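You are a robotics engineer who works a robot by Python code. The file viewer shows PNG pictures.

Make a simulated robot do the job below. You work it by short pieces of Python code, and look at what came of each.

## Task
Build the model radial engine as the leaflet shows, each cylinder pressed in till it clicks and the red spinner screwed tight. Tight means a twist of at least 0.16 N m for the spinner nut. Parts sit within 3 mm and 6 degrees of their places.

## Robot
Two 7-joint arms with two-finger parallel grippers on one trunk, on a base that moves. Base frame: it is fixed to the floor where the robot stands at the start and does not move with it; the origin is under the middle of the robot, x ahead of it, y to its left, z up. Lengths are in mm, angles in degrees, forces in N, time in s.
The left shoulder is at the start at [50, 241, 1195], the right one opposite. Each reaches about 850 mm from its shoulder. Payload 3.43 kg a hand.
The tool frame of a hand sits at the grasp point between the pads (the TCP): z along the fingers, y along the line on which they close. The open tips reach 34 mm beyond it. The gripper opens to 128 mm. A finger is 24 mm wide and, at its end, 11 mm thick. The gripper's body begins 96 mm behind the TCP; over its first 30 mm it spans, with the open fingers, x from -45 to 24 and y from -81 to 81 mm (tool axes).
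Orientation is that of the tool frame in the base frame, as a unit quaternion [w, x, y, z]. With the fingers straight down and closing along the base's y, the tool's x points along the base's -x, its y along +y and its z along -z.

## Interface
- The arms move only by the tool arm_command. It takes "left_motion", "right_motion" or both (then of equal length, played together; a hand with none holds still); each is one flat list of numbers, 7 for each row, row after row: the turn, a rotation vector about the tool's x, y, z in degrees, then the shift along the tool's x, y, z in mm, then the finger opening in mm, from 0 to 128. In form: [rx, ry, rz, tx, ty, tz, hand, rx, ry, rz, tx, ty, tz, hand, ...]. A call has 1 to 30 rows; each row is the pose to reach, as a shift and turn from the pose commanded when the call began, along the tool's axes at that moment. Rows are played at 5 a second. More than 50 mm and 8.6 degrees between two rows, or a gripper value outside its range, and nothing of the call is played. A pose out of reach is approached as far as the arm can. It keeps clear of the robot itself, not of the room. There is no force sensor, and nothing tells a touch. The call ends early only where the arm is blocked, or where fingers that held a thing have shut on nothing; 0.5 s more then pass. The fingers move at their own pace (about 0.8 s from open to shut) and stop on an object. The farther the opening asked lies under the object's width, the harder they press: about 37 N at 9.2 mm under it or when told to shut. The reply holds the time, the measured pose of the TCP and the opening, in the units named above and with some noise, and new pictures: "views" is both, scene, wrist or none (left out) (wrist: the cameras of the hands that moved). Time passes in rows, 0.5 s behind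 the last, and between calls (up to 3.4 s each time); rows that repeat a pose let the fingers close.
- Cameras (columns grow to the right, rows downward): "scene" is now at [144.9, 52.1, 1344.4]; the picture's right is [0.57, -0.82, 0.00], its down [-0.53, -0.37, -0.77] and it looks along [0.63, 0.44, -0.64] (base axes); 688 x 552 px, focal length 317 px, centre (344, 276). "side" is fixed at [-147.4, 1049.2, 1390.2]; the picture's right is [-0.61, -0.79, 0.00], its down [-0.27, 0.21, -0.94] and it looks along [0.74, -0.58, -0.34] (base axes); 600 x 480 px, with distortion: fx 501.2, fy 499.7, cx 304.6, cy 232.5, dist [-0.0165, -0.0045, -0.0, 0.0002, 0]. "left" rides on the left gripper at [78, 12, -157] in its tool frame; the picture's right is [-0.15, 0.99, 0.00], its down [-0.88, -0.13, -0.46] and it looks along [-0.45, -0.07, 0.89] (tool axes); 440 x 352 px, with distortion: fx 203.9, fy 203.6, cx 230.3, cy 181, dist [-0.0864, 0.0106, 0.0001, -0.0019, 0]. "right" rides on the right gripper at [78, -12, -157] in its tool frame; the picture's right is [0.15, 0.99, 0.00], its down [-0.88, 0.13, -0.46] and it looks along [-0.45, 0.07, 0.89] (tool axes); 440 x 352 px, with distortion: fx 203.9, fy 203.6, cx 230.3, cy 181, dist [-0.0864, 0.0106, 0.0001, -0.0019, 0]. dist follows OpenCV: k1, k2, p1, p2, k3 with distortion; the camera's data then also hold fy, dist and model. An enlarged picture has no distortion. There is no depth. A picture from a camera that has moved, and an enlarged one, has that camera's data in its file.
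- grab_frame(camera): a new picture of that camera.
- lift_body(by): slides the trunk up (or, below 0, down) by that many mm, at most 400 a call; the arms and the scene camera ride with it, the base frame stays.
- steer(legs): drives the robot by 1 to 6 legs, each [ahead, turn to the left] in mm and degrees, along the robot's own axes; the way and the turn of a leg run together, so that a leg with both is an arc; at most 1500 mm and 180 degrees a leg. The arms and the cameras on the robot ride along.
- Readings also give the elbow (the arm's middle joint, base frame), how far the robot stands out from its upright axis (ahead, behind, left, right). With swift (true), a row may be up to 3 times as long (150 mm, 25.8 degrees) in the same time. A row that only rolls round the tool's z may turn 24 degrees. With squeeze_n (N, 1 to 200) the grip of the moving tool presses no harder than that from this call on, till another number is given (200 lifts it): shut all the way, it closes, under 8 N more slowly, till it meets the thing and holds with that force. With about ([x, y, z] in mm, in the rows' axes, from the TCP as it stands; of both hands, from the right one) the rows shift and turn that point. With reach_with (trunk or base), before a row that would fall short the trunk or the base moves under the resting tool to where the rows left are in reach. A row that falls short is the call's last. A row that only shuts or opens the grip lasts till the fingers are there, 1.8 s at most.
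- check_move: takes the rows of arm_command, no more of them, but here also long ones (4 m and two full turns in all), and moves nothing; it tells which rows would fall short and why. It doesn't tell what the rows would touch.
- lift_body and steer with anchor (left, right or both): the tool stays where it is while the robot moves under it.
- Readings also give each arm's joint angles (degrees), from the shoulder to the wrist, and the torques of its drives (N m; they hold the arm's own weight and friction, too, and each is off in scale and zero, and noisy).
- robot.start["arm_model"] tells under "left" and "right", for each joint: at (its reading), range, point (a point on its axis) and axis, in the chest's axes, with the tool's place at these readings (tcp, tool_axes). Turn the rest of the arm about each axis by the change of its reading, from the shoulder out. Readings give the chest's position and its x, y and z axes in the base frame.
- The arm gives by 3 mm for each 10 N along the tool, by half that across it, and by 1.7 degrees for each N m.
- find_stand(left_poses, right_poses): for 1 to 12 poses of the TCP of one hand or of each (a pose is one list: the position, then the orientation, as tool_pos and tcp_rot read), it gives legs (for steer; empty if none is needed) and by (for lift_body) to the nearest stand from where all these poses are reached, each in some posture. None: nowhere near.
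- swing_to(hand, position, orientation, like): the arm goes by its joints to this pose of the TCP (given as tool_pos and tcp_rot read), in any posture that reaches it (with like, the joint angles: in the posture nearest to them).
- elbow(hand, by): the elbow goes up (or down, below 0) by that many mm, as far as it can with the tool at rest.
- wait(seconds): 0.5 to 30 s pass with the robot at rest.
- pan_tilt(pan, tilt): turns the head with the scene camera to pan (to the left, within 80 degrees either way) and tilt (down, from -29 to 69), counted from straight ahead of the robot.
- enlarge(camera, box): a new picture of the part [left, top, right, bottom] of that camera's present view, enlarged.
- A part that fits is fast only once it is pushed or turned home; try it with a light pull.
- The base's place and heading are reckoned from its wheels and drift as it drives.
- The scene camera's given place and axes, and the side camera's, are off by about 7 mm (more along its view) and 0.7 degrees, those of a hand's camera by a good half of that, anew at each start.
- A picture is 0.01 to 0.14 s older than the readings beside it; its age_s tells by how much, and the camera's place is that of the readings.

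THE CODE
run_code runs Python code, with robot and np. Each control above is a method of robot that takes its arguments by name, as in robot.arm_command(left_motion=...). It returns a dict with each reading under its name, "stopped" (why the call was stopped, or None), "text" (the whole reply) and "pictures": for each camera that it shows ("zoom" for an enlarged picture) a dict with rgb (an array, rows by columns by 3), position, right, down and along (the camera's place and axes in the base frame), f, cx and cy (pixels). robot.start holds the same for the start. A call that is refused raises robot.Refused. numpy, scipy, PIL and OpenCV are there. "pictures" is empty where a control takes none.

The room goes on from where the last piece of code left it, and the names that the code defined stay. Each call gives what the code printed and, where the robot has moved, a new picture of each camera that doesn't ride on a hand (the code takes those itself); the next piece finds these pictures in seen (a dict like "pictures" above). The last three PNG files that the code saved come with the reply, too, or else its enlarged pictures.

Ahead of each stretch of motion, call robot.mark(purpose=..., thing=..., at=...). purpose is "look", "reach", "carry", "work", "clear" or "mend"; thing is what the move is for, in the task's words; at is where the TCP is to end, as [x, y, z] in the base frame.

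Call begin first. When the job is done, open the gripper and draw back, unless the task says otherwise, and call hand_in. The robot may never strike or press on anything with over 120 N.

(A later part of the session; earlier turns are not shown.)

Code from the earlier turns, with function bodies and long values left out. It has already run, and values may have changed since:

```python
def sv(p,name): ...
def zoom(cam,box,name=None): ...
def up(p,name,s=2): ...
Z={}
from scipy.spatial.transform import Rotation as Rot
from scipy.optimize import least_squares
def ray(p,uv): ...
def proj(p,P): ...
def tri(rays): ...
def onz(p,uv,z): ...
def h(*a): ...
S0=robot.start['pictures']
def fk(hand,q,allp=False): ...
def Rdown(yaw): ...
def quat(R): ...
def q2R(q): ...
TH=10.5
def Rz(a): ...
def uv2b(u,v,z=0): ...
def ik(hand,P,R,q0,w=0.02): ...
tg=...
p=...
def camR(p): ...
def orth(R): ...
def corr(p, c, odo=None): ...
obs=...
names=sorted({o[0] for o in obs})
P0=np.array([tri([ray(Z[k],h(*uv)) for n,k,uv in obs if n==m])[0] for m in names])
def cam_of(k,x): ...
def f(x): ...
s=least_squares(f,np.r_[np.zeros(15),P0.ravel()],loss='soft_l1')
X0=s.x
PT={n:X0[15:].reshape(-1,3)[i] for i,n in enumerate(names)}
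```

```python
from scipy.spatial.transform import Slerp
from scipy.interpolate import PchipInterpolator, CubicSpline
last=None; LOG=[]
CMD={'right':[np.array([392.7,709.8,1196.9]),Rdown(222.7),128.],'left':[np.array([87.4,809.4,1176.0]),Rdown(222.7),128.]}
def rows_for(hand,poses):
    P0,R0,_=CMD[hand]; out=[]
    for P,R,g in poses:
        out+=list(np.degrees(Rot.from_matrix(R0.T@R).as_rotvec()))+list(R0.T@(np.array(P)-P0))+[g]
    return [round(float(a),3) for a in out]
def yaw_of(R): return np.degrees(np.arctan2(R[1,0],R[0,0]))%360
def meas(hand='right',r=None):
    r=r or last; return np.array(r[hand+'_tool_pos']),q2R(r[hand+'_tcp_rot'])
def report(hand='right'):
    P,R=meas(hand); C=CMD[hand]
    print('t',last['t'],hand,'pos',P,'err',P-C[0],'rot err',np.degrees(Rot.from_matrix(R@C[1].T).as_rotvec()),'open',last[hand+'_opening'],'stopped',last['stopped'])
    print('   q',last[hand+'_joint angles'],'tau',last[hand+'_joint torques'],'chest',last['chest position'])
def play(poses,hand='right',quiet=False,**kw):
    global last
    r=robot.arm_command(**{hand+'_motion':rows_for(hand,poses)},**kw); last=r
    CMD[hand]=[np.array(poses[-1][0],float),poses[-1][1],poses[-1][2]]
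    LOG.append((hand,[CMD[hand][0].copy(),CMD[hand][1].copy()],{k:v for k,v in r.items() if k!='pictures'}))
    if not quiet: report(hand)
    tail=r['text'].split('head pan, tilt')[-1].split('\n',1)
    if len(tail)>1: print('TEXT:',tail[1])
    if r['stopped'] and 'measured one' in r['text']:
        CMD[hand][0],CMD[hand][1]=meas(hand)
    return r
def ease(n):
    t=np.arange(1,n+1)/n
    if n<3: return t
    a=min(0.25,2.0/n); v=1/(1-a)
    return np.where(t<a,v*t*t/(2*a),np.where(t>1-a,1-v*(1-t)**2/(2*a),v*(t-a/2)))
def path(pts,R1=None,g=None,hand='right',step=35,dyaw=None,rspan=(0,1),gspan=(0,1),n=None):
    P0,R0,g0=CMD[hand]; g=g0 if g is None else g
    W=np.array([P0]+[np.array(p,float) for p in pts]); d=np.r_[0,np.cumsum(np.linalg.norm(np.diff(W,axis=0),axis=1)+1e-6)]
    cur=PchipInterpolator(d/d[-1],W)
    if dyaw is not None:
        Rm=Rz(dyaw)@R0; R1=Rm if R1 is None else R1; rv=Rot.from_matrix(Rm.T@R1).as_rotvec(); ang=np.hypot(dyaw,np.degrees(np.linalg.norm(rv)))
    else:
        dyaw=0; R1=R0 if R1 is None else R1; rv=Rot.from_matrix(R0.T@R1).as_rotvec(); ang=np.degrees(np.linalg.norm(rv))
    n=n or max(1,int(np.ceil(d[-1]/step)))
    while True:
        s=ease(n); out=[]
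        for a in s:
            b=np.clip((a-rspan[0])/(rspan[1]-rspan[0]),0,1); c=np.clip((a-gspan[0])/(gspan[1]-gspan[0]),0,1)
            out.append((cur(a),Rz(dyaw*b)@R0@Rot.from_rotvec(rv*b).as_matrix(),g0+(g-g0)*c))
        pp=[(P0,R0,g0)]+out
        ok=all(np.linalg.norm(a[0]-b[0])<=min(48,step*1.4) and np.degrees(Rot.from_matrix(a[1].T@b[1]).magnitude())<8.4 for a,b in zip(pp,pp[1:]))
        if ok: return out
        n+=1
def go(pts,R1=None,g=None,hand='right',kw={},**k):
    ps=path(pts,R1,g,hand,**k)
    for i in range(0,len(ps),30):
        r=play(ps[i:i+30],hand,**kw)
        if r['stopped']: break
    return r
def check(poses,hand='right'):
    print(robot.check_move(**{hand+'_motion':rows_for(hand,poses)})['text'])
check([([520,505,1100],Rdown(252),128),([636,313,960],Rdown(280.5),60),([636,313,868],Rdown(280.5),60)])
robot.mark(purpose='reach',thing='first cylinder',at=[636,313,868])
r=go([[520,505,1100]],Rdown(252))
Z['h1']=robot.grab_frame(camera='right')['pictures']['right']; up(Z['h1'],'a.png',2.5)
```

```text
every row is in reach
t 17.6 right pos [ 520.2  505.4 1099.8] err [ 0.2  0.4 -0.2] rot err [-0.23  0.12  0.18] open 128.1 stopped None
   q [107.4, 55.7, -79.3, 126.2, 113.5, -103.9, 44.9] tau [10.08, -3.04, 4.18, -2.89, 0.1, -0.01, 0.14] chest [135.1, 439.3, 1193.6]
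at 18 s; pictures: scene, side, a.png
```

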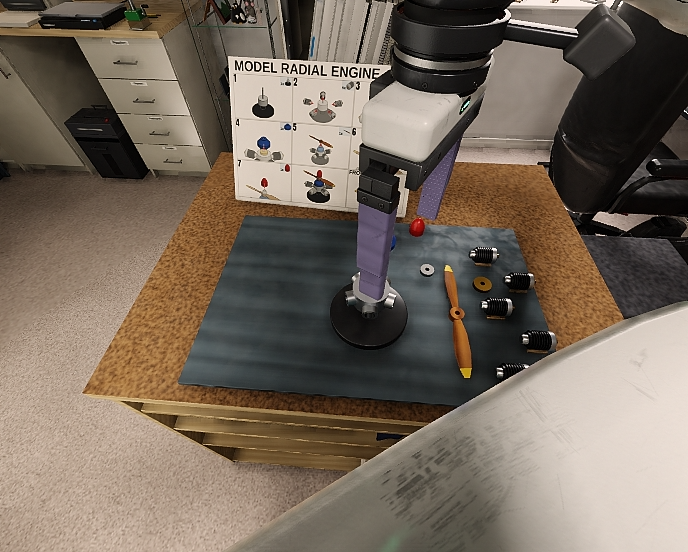

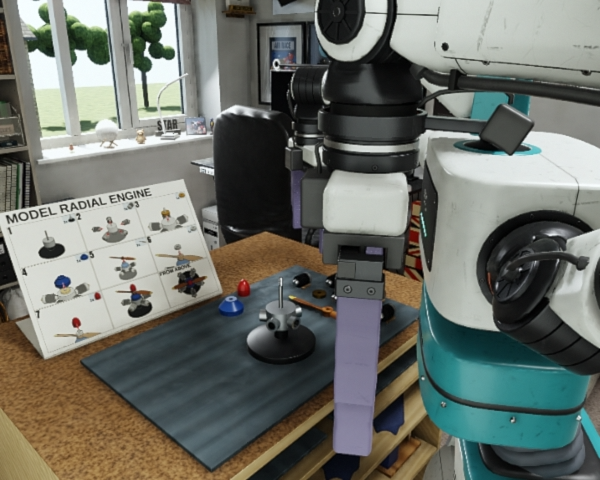

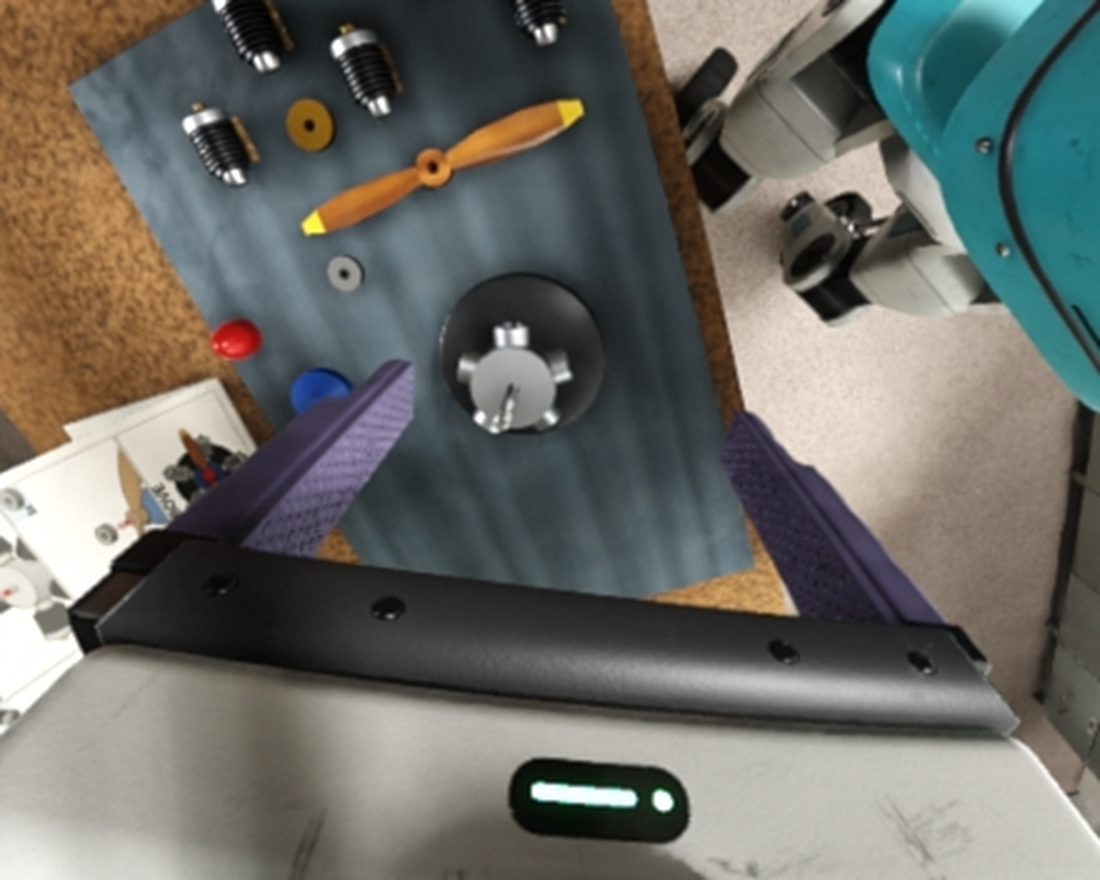

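```python
SZ={'scene':(688,552),'side':(600,480),'right':(440,352),'left':(440,352)}
def snap(key,cam,uv=None,k=6,P=None,save=None,s=2):
    W,H=SZ[cam]
    if P is not None:
        uv=proj(robot.grab_frame(camera=cam)['pictures'][cam],P)[0]
    w,hh=W/k,H/k
    l=float(np.clip(uv[0]-w/2,0,W-w)); t=float(np.clip(uv[1]-hh/2,0,H-hh))
    p=zoom(cam,[int(round(l)),int(round(t)),int(round(l+w)),int(round(t+hh))])
    p=dict(p); p['cam']=cam; p['stop']=len(LOG); p['cmd']=(CMD['right'][0].copy(),CMD['right'][1].copy()); p['meas']=meas(); p['open']=last['right_opening']
    Z[key]=p
    if save: up(p,save,s)
    return p
p=snap('h1_stand','right',(208,142),4.5,save='a.png',s=3)
snap('h1_parts','right',(135,65),2.8,save='b.png',s=3)
snap('h1_back','right',(120,135),4)
snap('h1_prop','right',(205,45),4)
snap('s_h1','scene',(395,230),3.2,save='c.png')
P,R=meas()
print(R.T@(p['position']-P),'\n',(R.T@camR(p)).round(4).tolist())
P,R=CMD['right'][:2]
print(R.T@(p['position']-P),'\n',(R.T@camR(p)).round(4).tolist())
P,R=meas(r=robot.start); p=S0['right']
print(R.T@(p['position']-P),'\n',(R.T@camR(p)).round(4).tolist())
```

```text
[  78.75  -12.58 -156.06] 
 [[0.1463, -0.8798, -0.4523], [0.9892, 0.1295, 0.0684], [-0.0017, -0.4574, 0.8892]]
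[  77.58  -13.01 -156.2 ] 
 [[0.1494, -0.8814, -0.4482], [0.9887, 0.1319, 0.0704], [-0.0031, -0.4536, 0.8911]]
[  76.29  -11.4  -156.05] 
 [[0.1467, -0.8806, -0.4503], [0.9891, 0.13, 0.0681], [-0.0014, -0.4554, 0.8902]]
at 18 s; pictures: a.png, b.png, c.png
```

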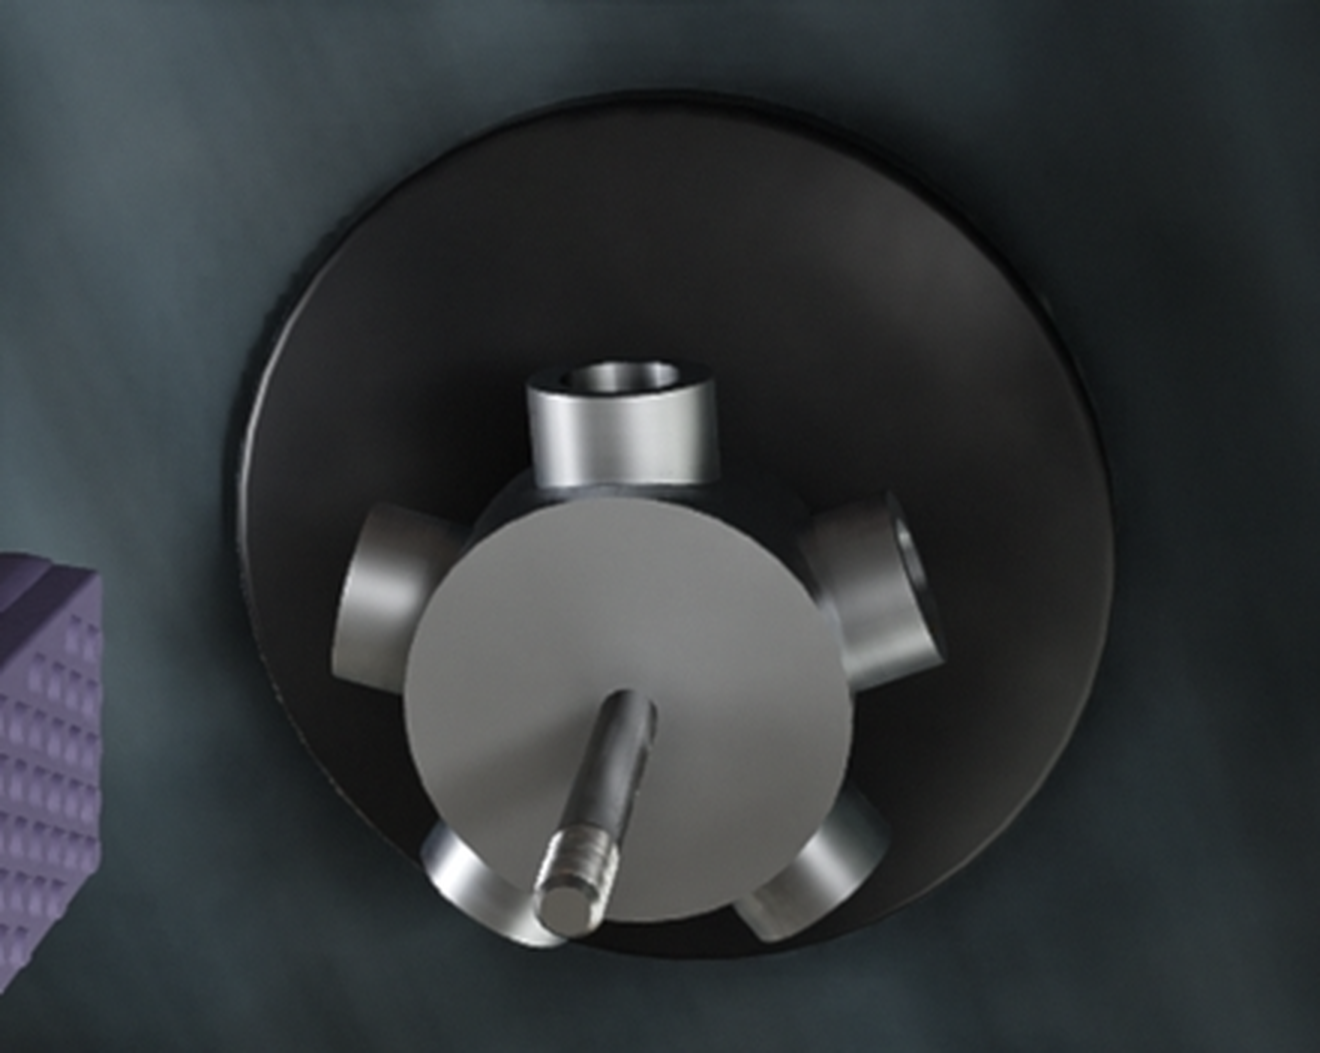

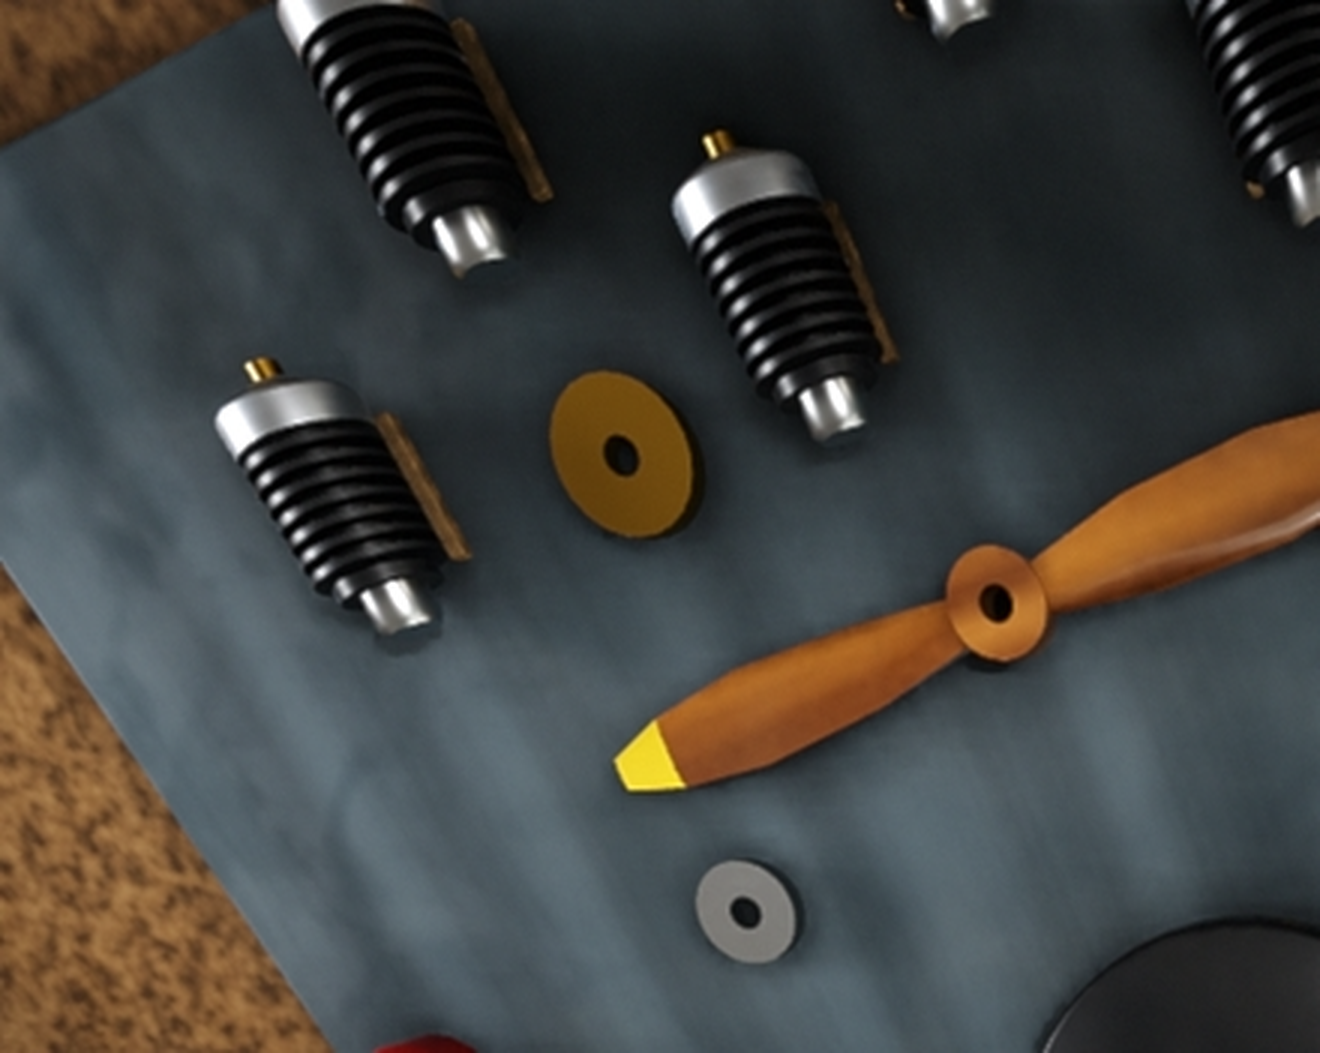

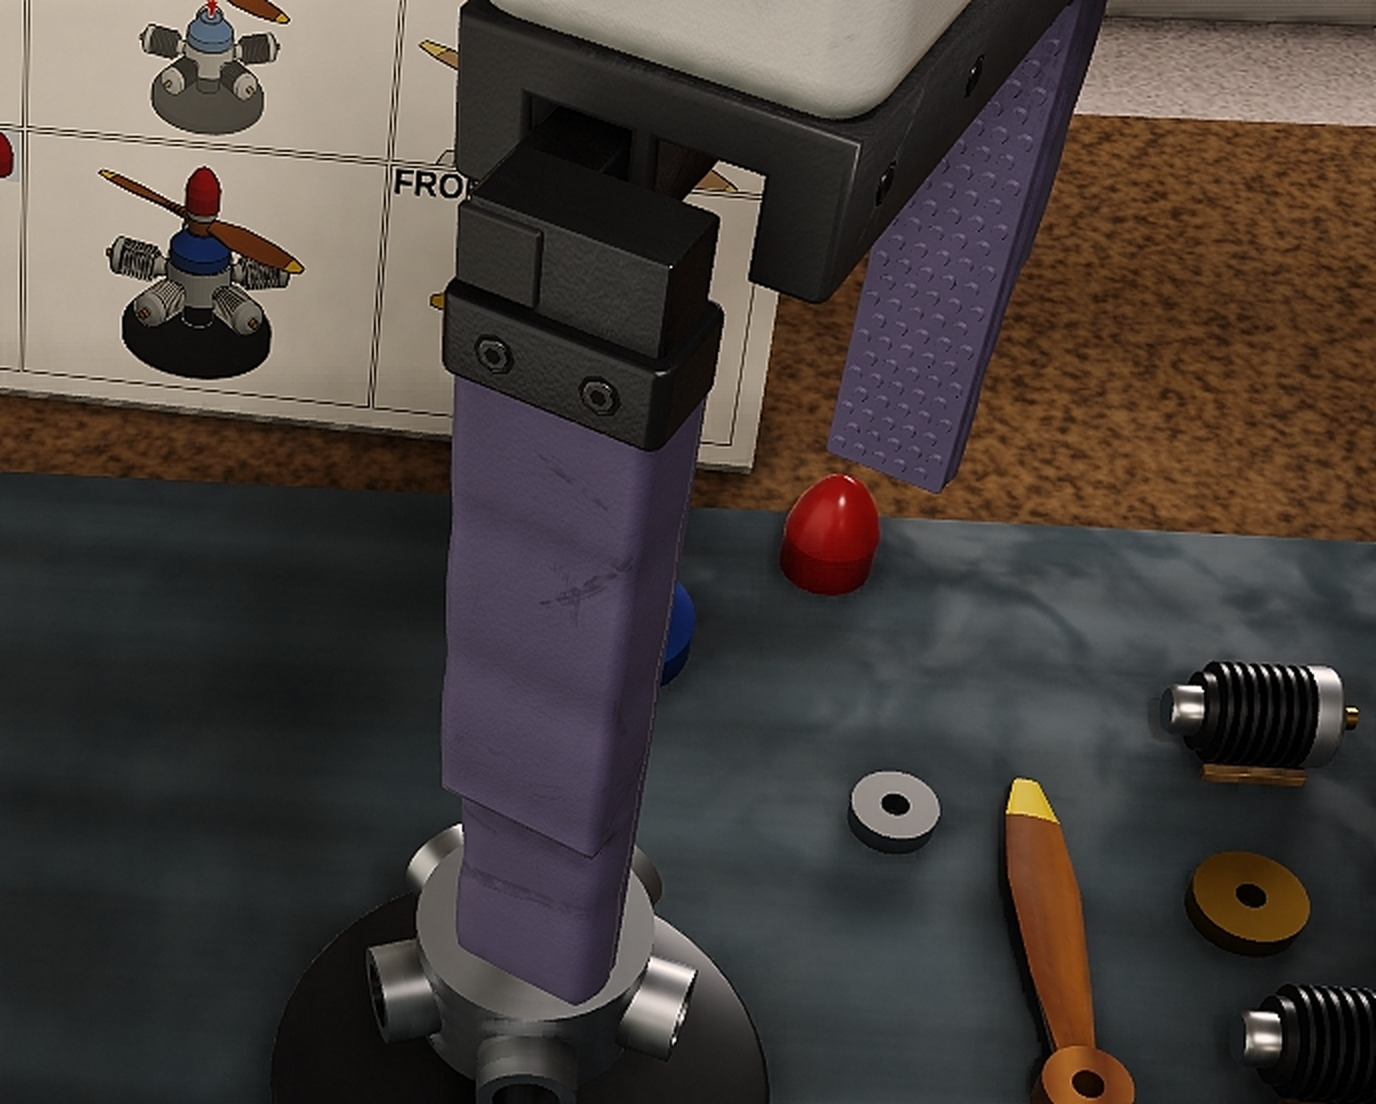

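```python
r=go([[600,370,1020],[636,313,960]],Rdown(280.5),g=62,rspan=(0,0.9))
Z['h2']=robot.grab_frame(camera='right')['pictures']['right']; up(Z['h2'],'a.png',2.5)
snap('h2_c3','right',P=[636,313,845],k=5,save='b.png',s=3)
```

```text
t 20.4 right pos [635.3 313.3 958.9] err [-0.7  0.3 -1.1] rot err [ 0.18 -0.15  0.05] open 62.1 stopped None
   q [91.7, 102.3, -91.3, 129.0, 89.8, -90.3, -31.1] tau [3.41, -1.59, 4.69, -0.04, -0.04, 0.17, 0.09] chest [135.1, 439.3, 1193.5]
at 20 s; pictures: scene, side, a.png, b.png
```

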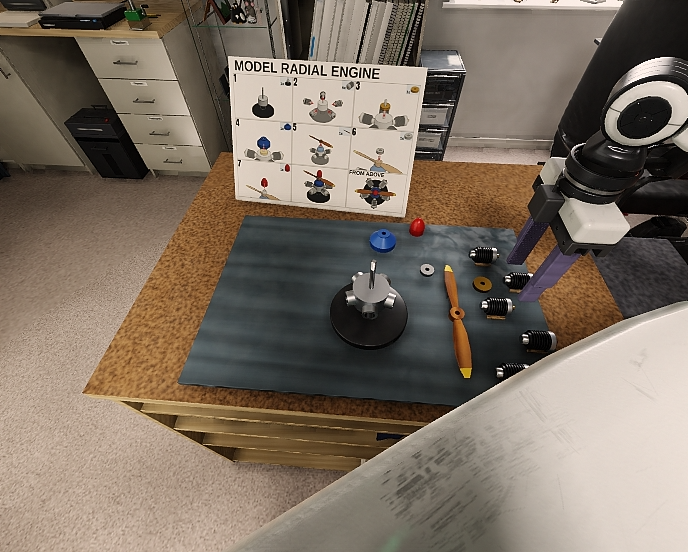

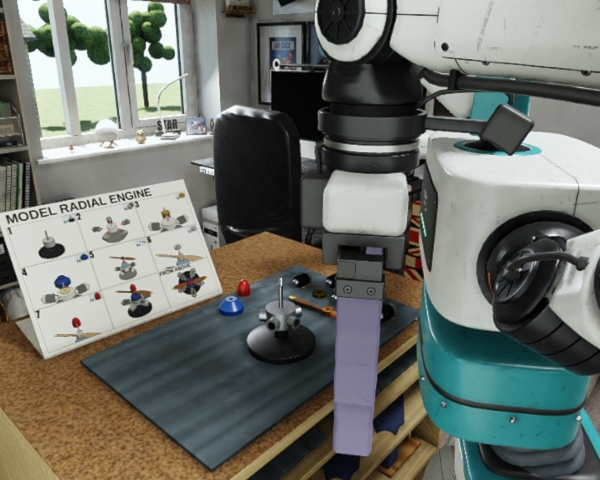

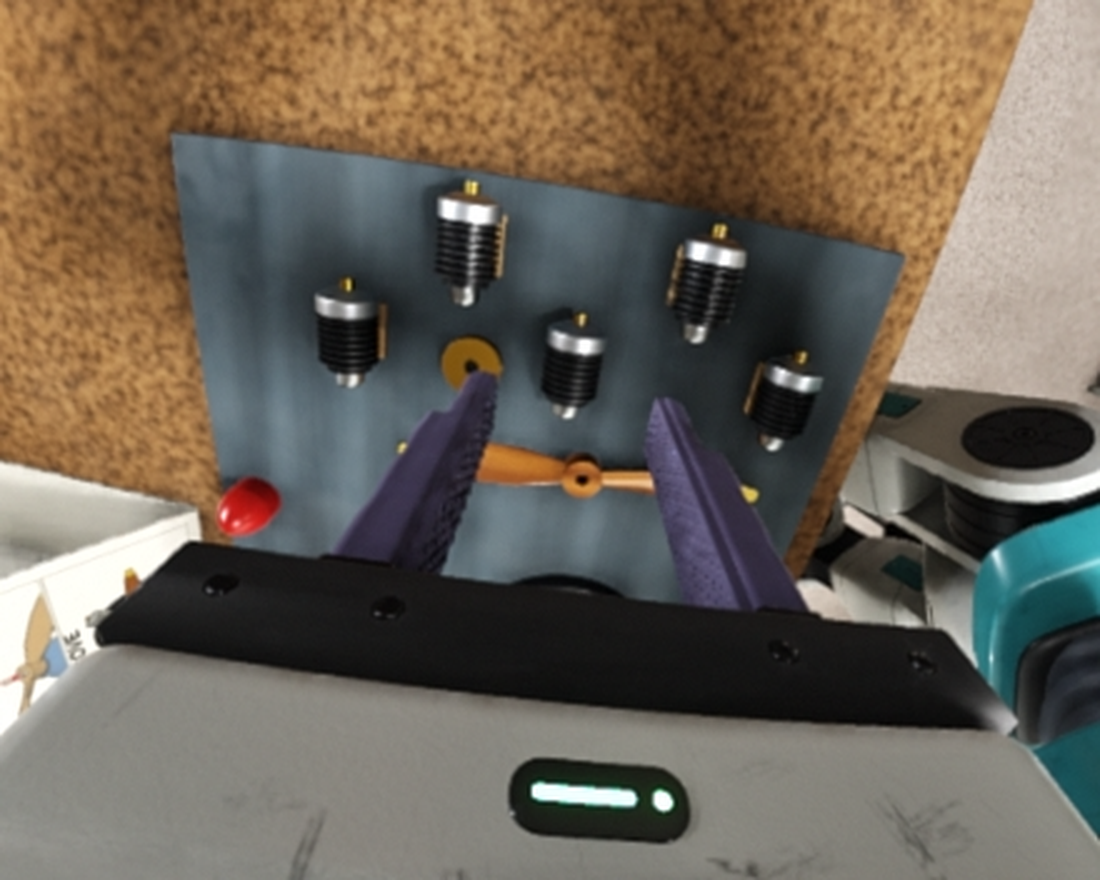

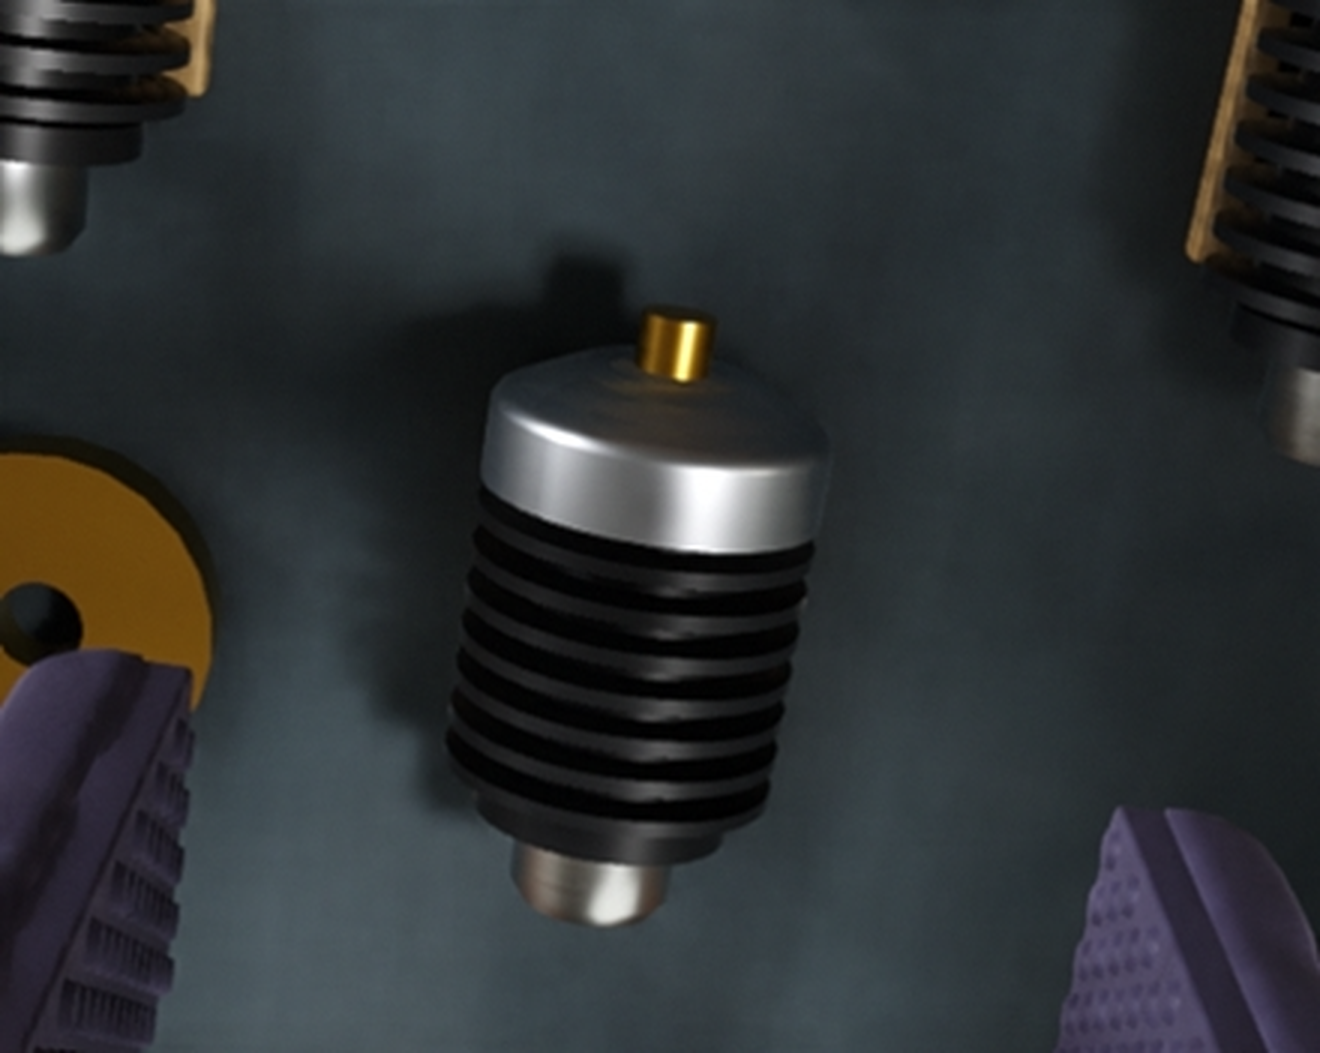

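```python
snap('h2_prop','right',(232,185),5,save='a.png',s=3)
snap('h2_c45','right',(165,115),4,save='b.png',s=3)
snap('h2_c12','right',(298,135),3.6,save='c.png',s=3)
snap('h2_red','right',(100,200),6)
snap('s_h2','scene',(510,285),6)
```

```text
at 20 s; pictures: a.png, b.png, c.png
```

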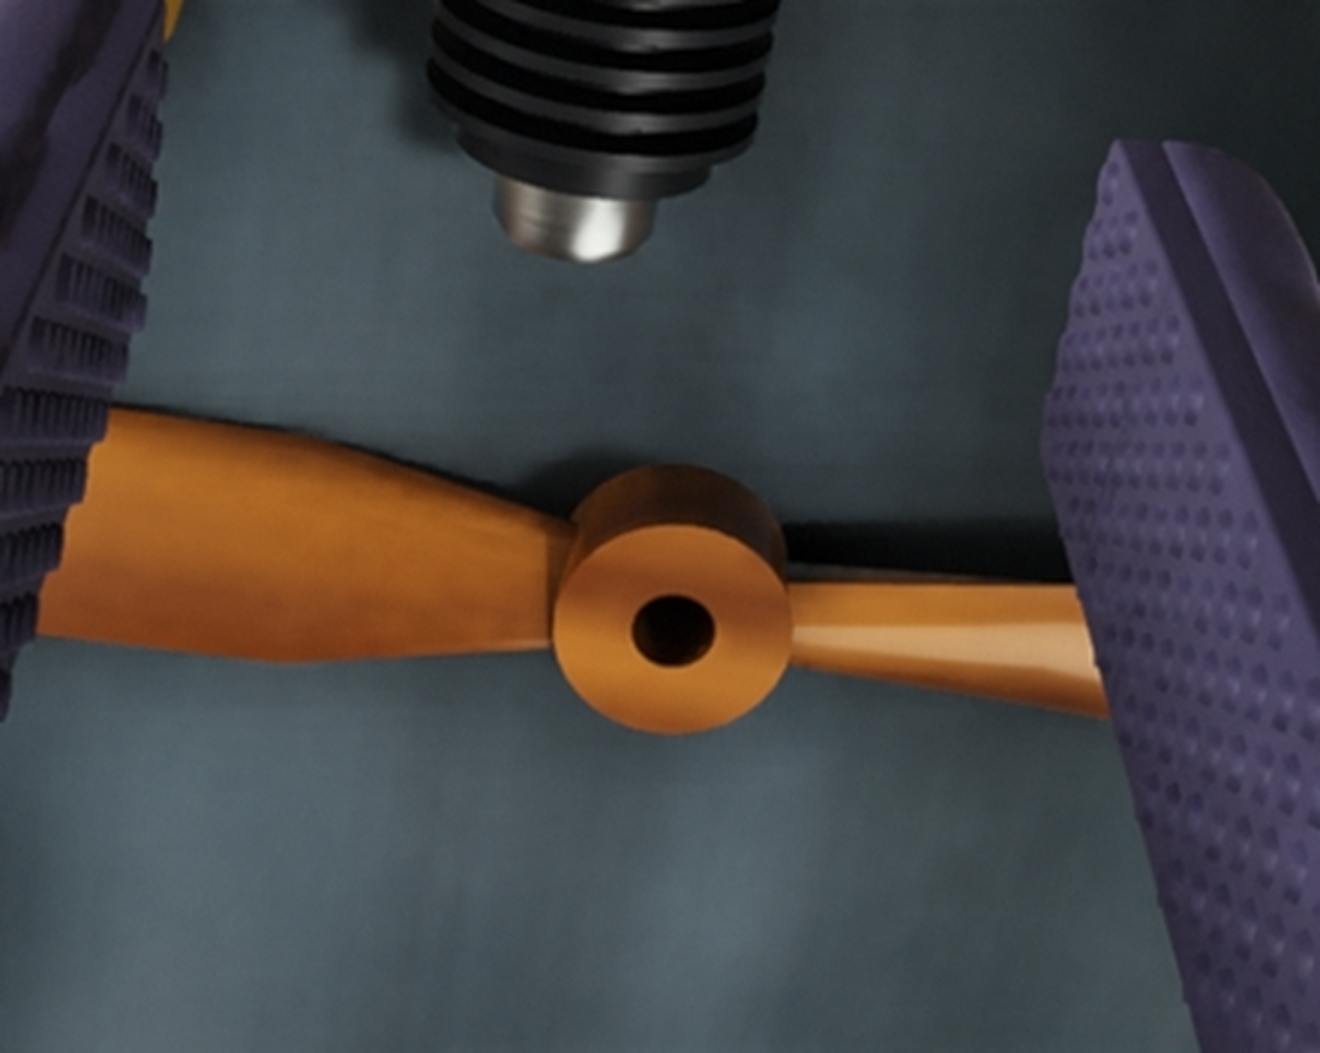

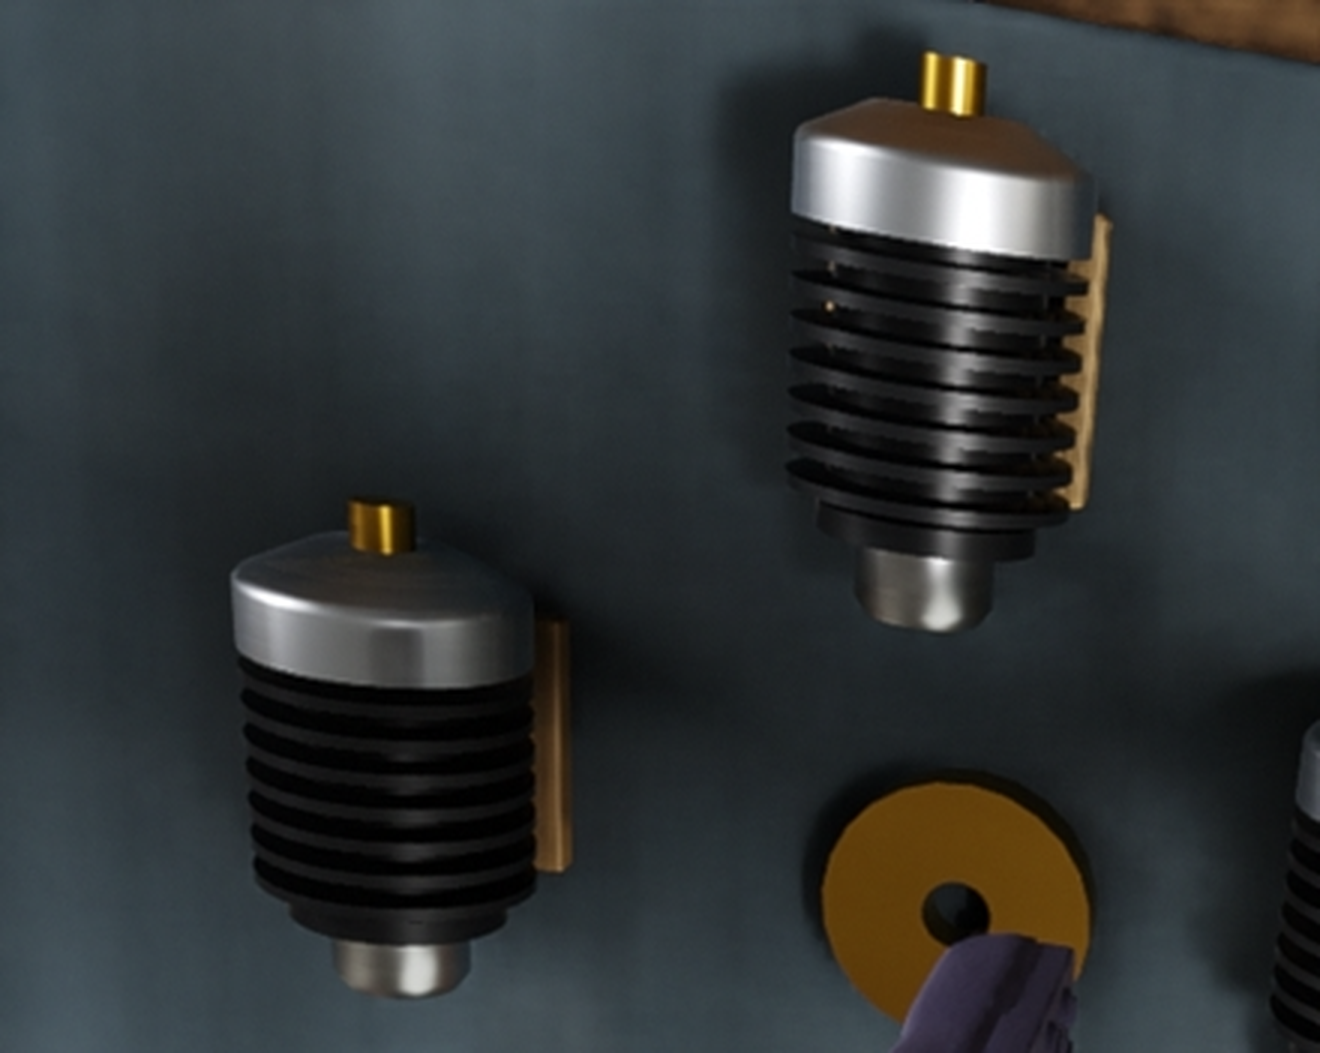

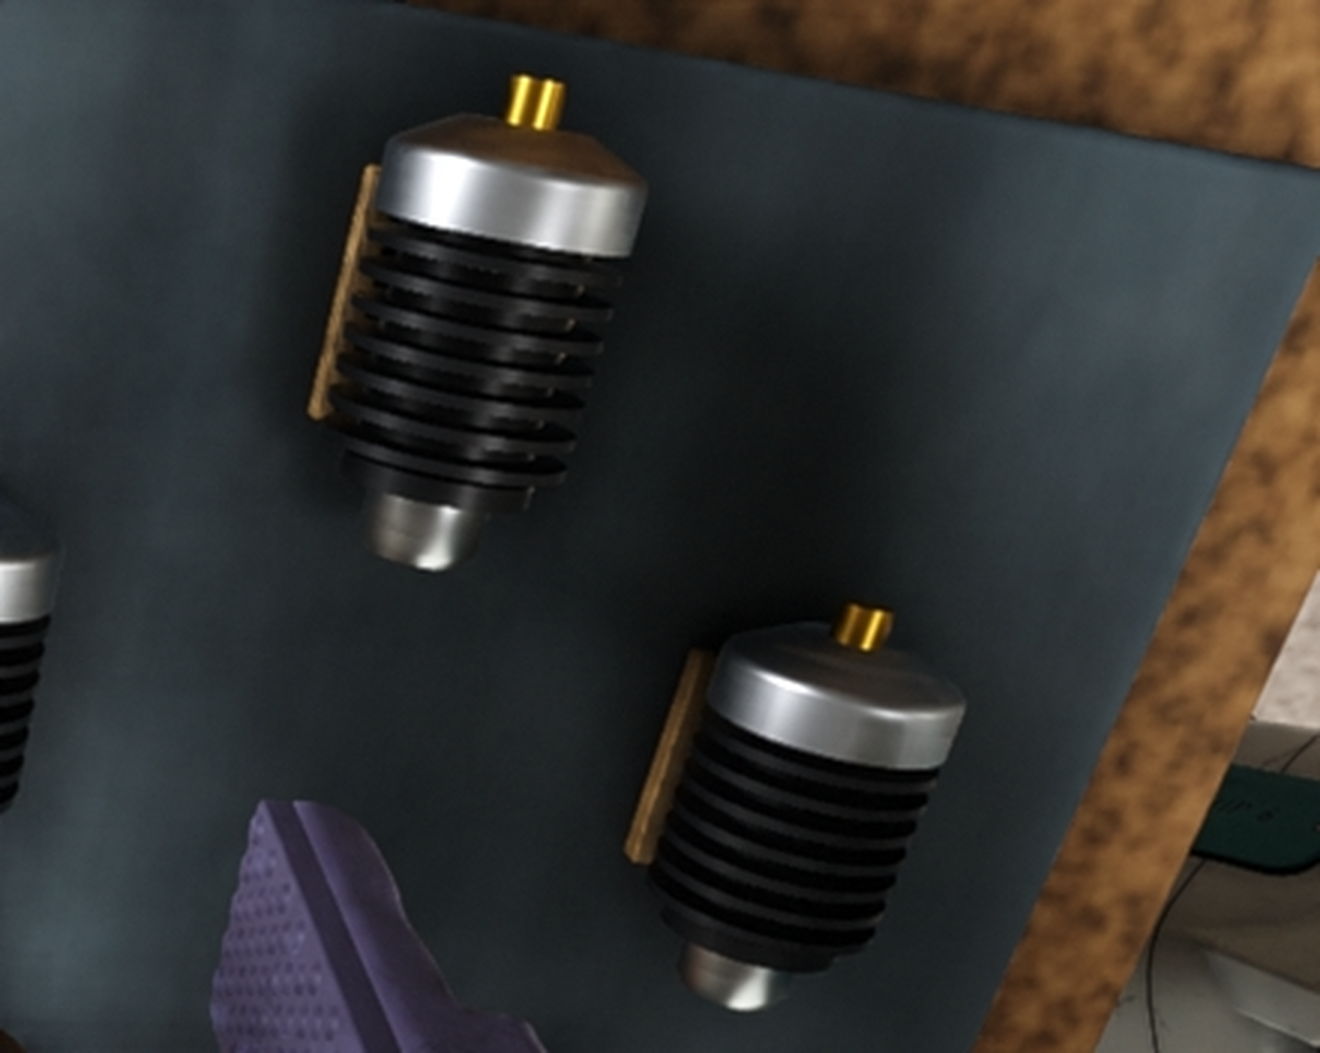

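```python
up(Z['s_h2'],'a.png',2); up(Z['h1_back'],'b.png',3); up(Z['h1_prop'],'c.png',3)
```

```text
at 20 s; pictures: a.png, b.png, c.png
```

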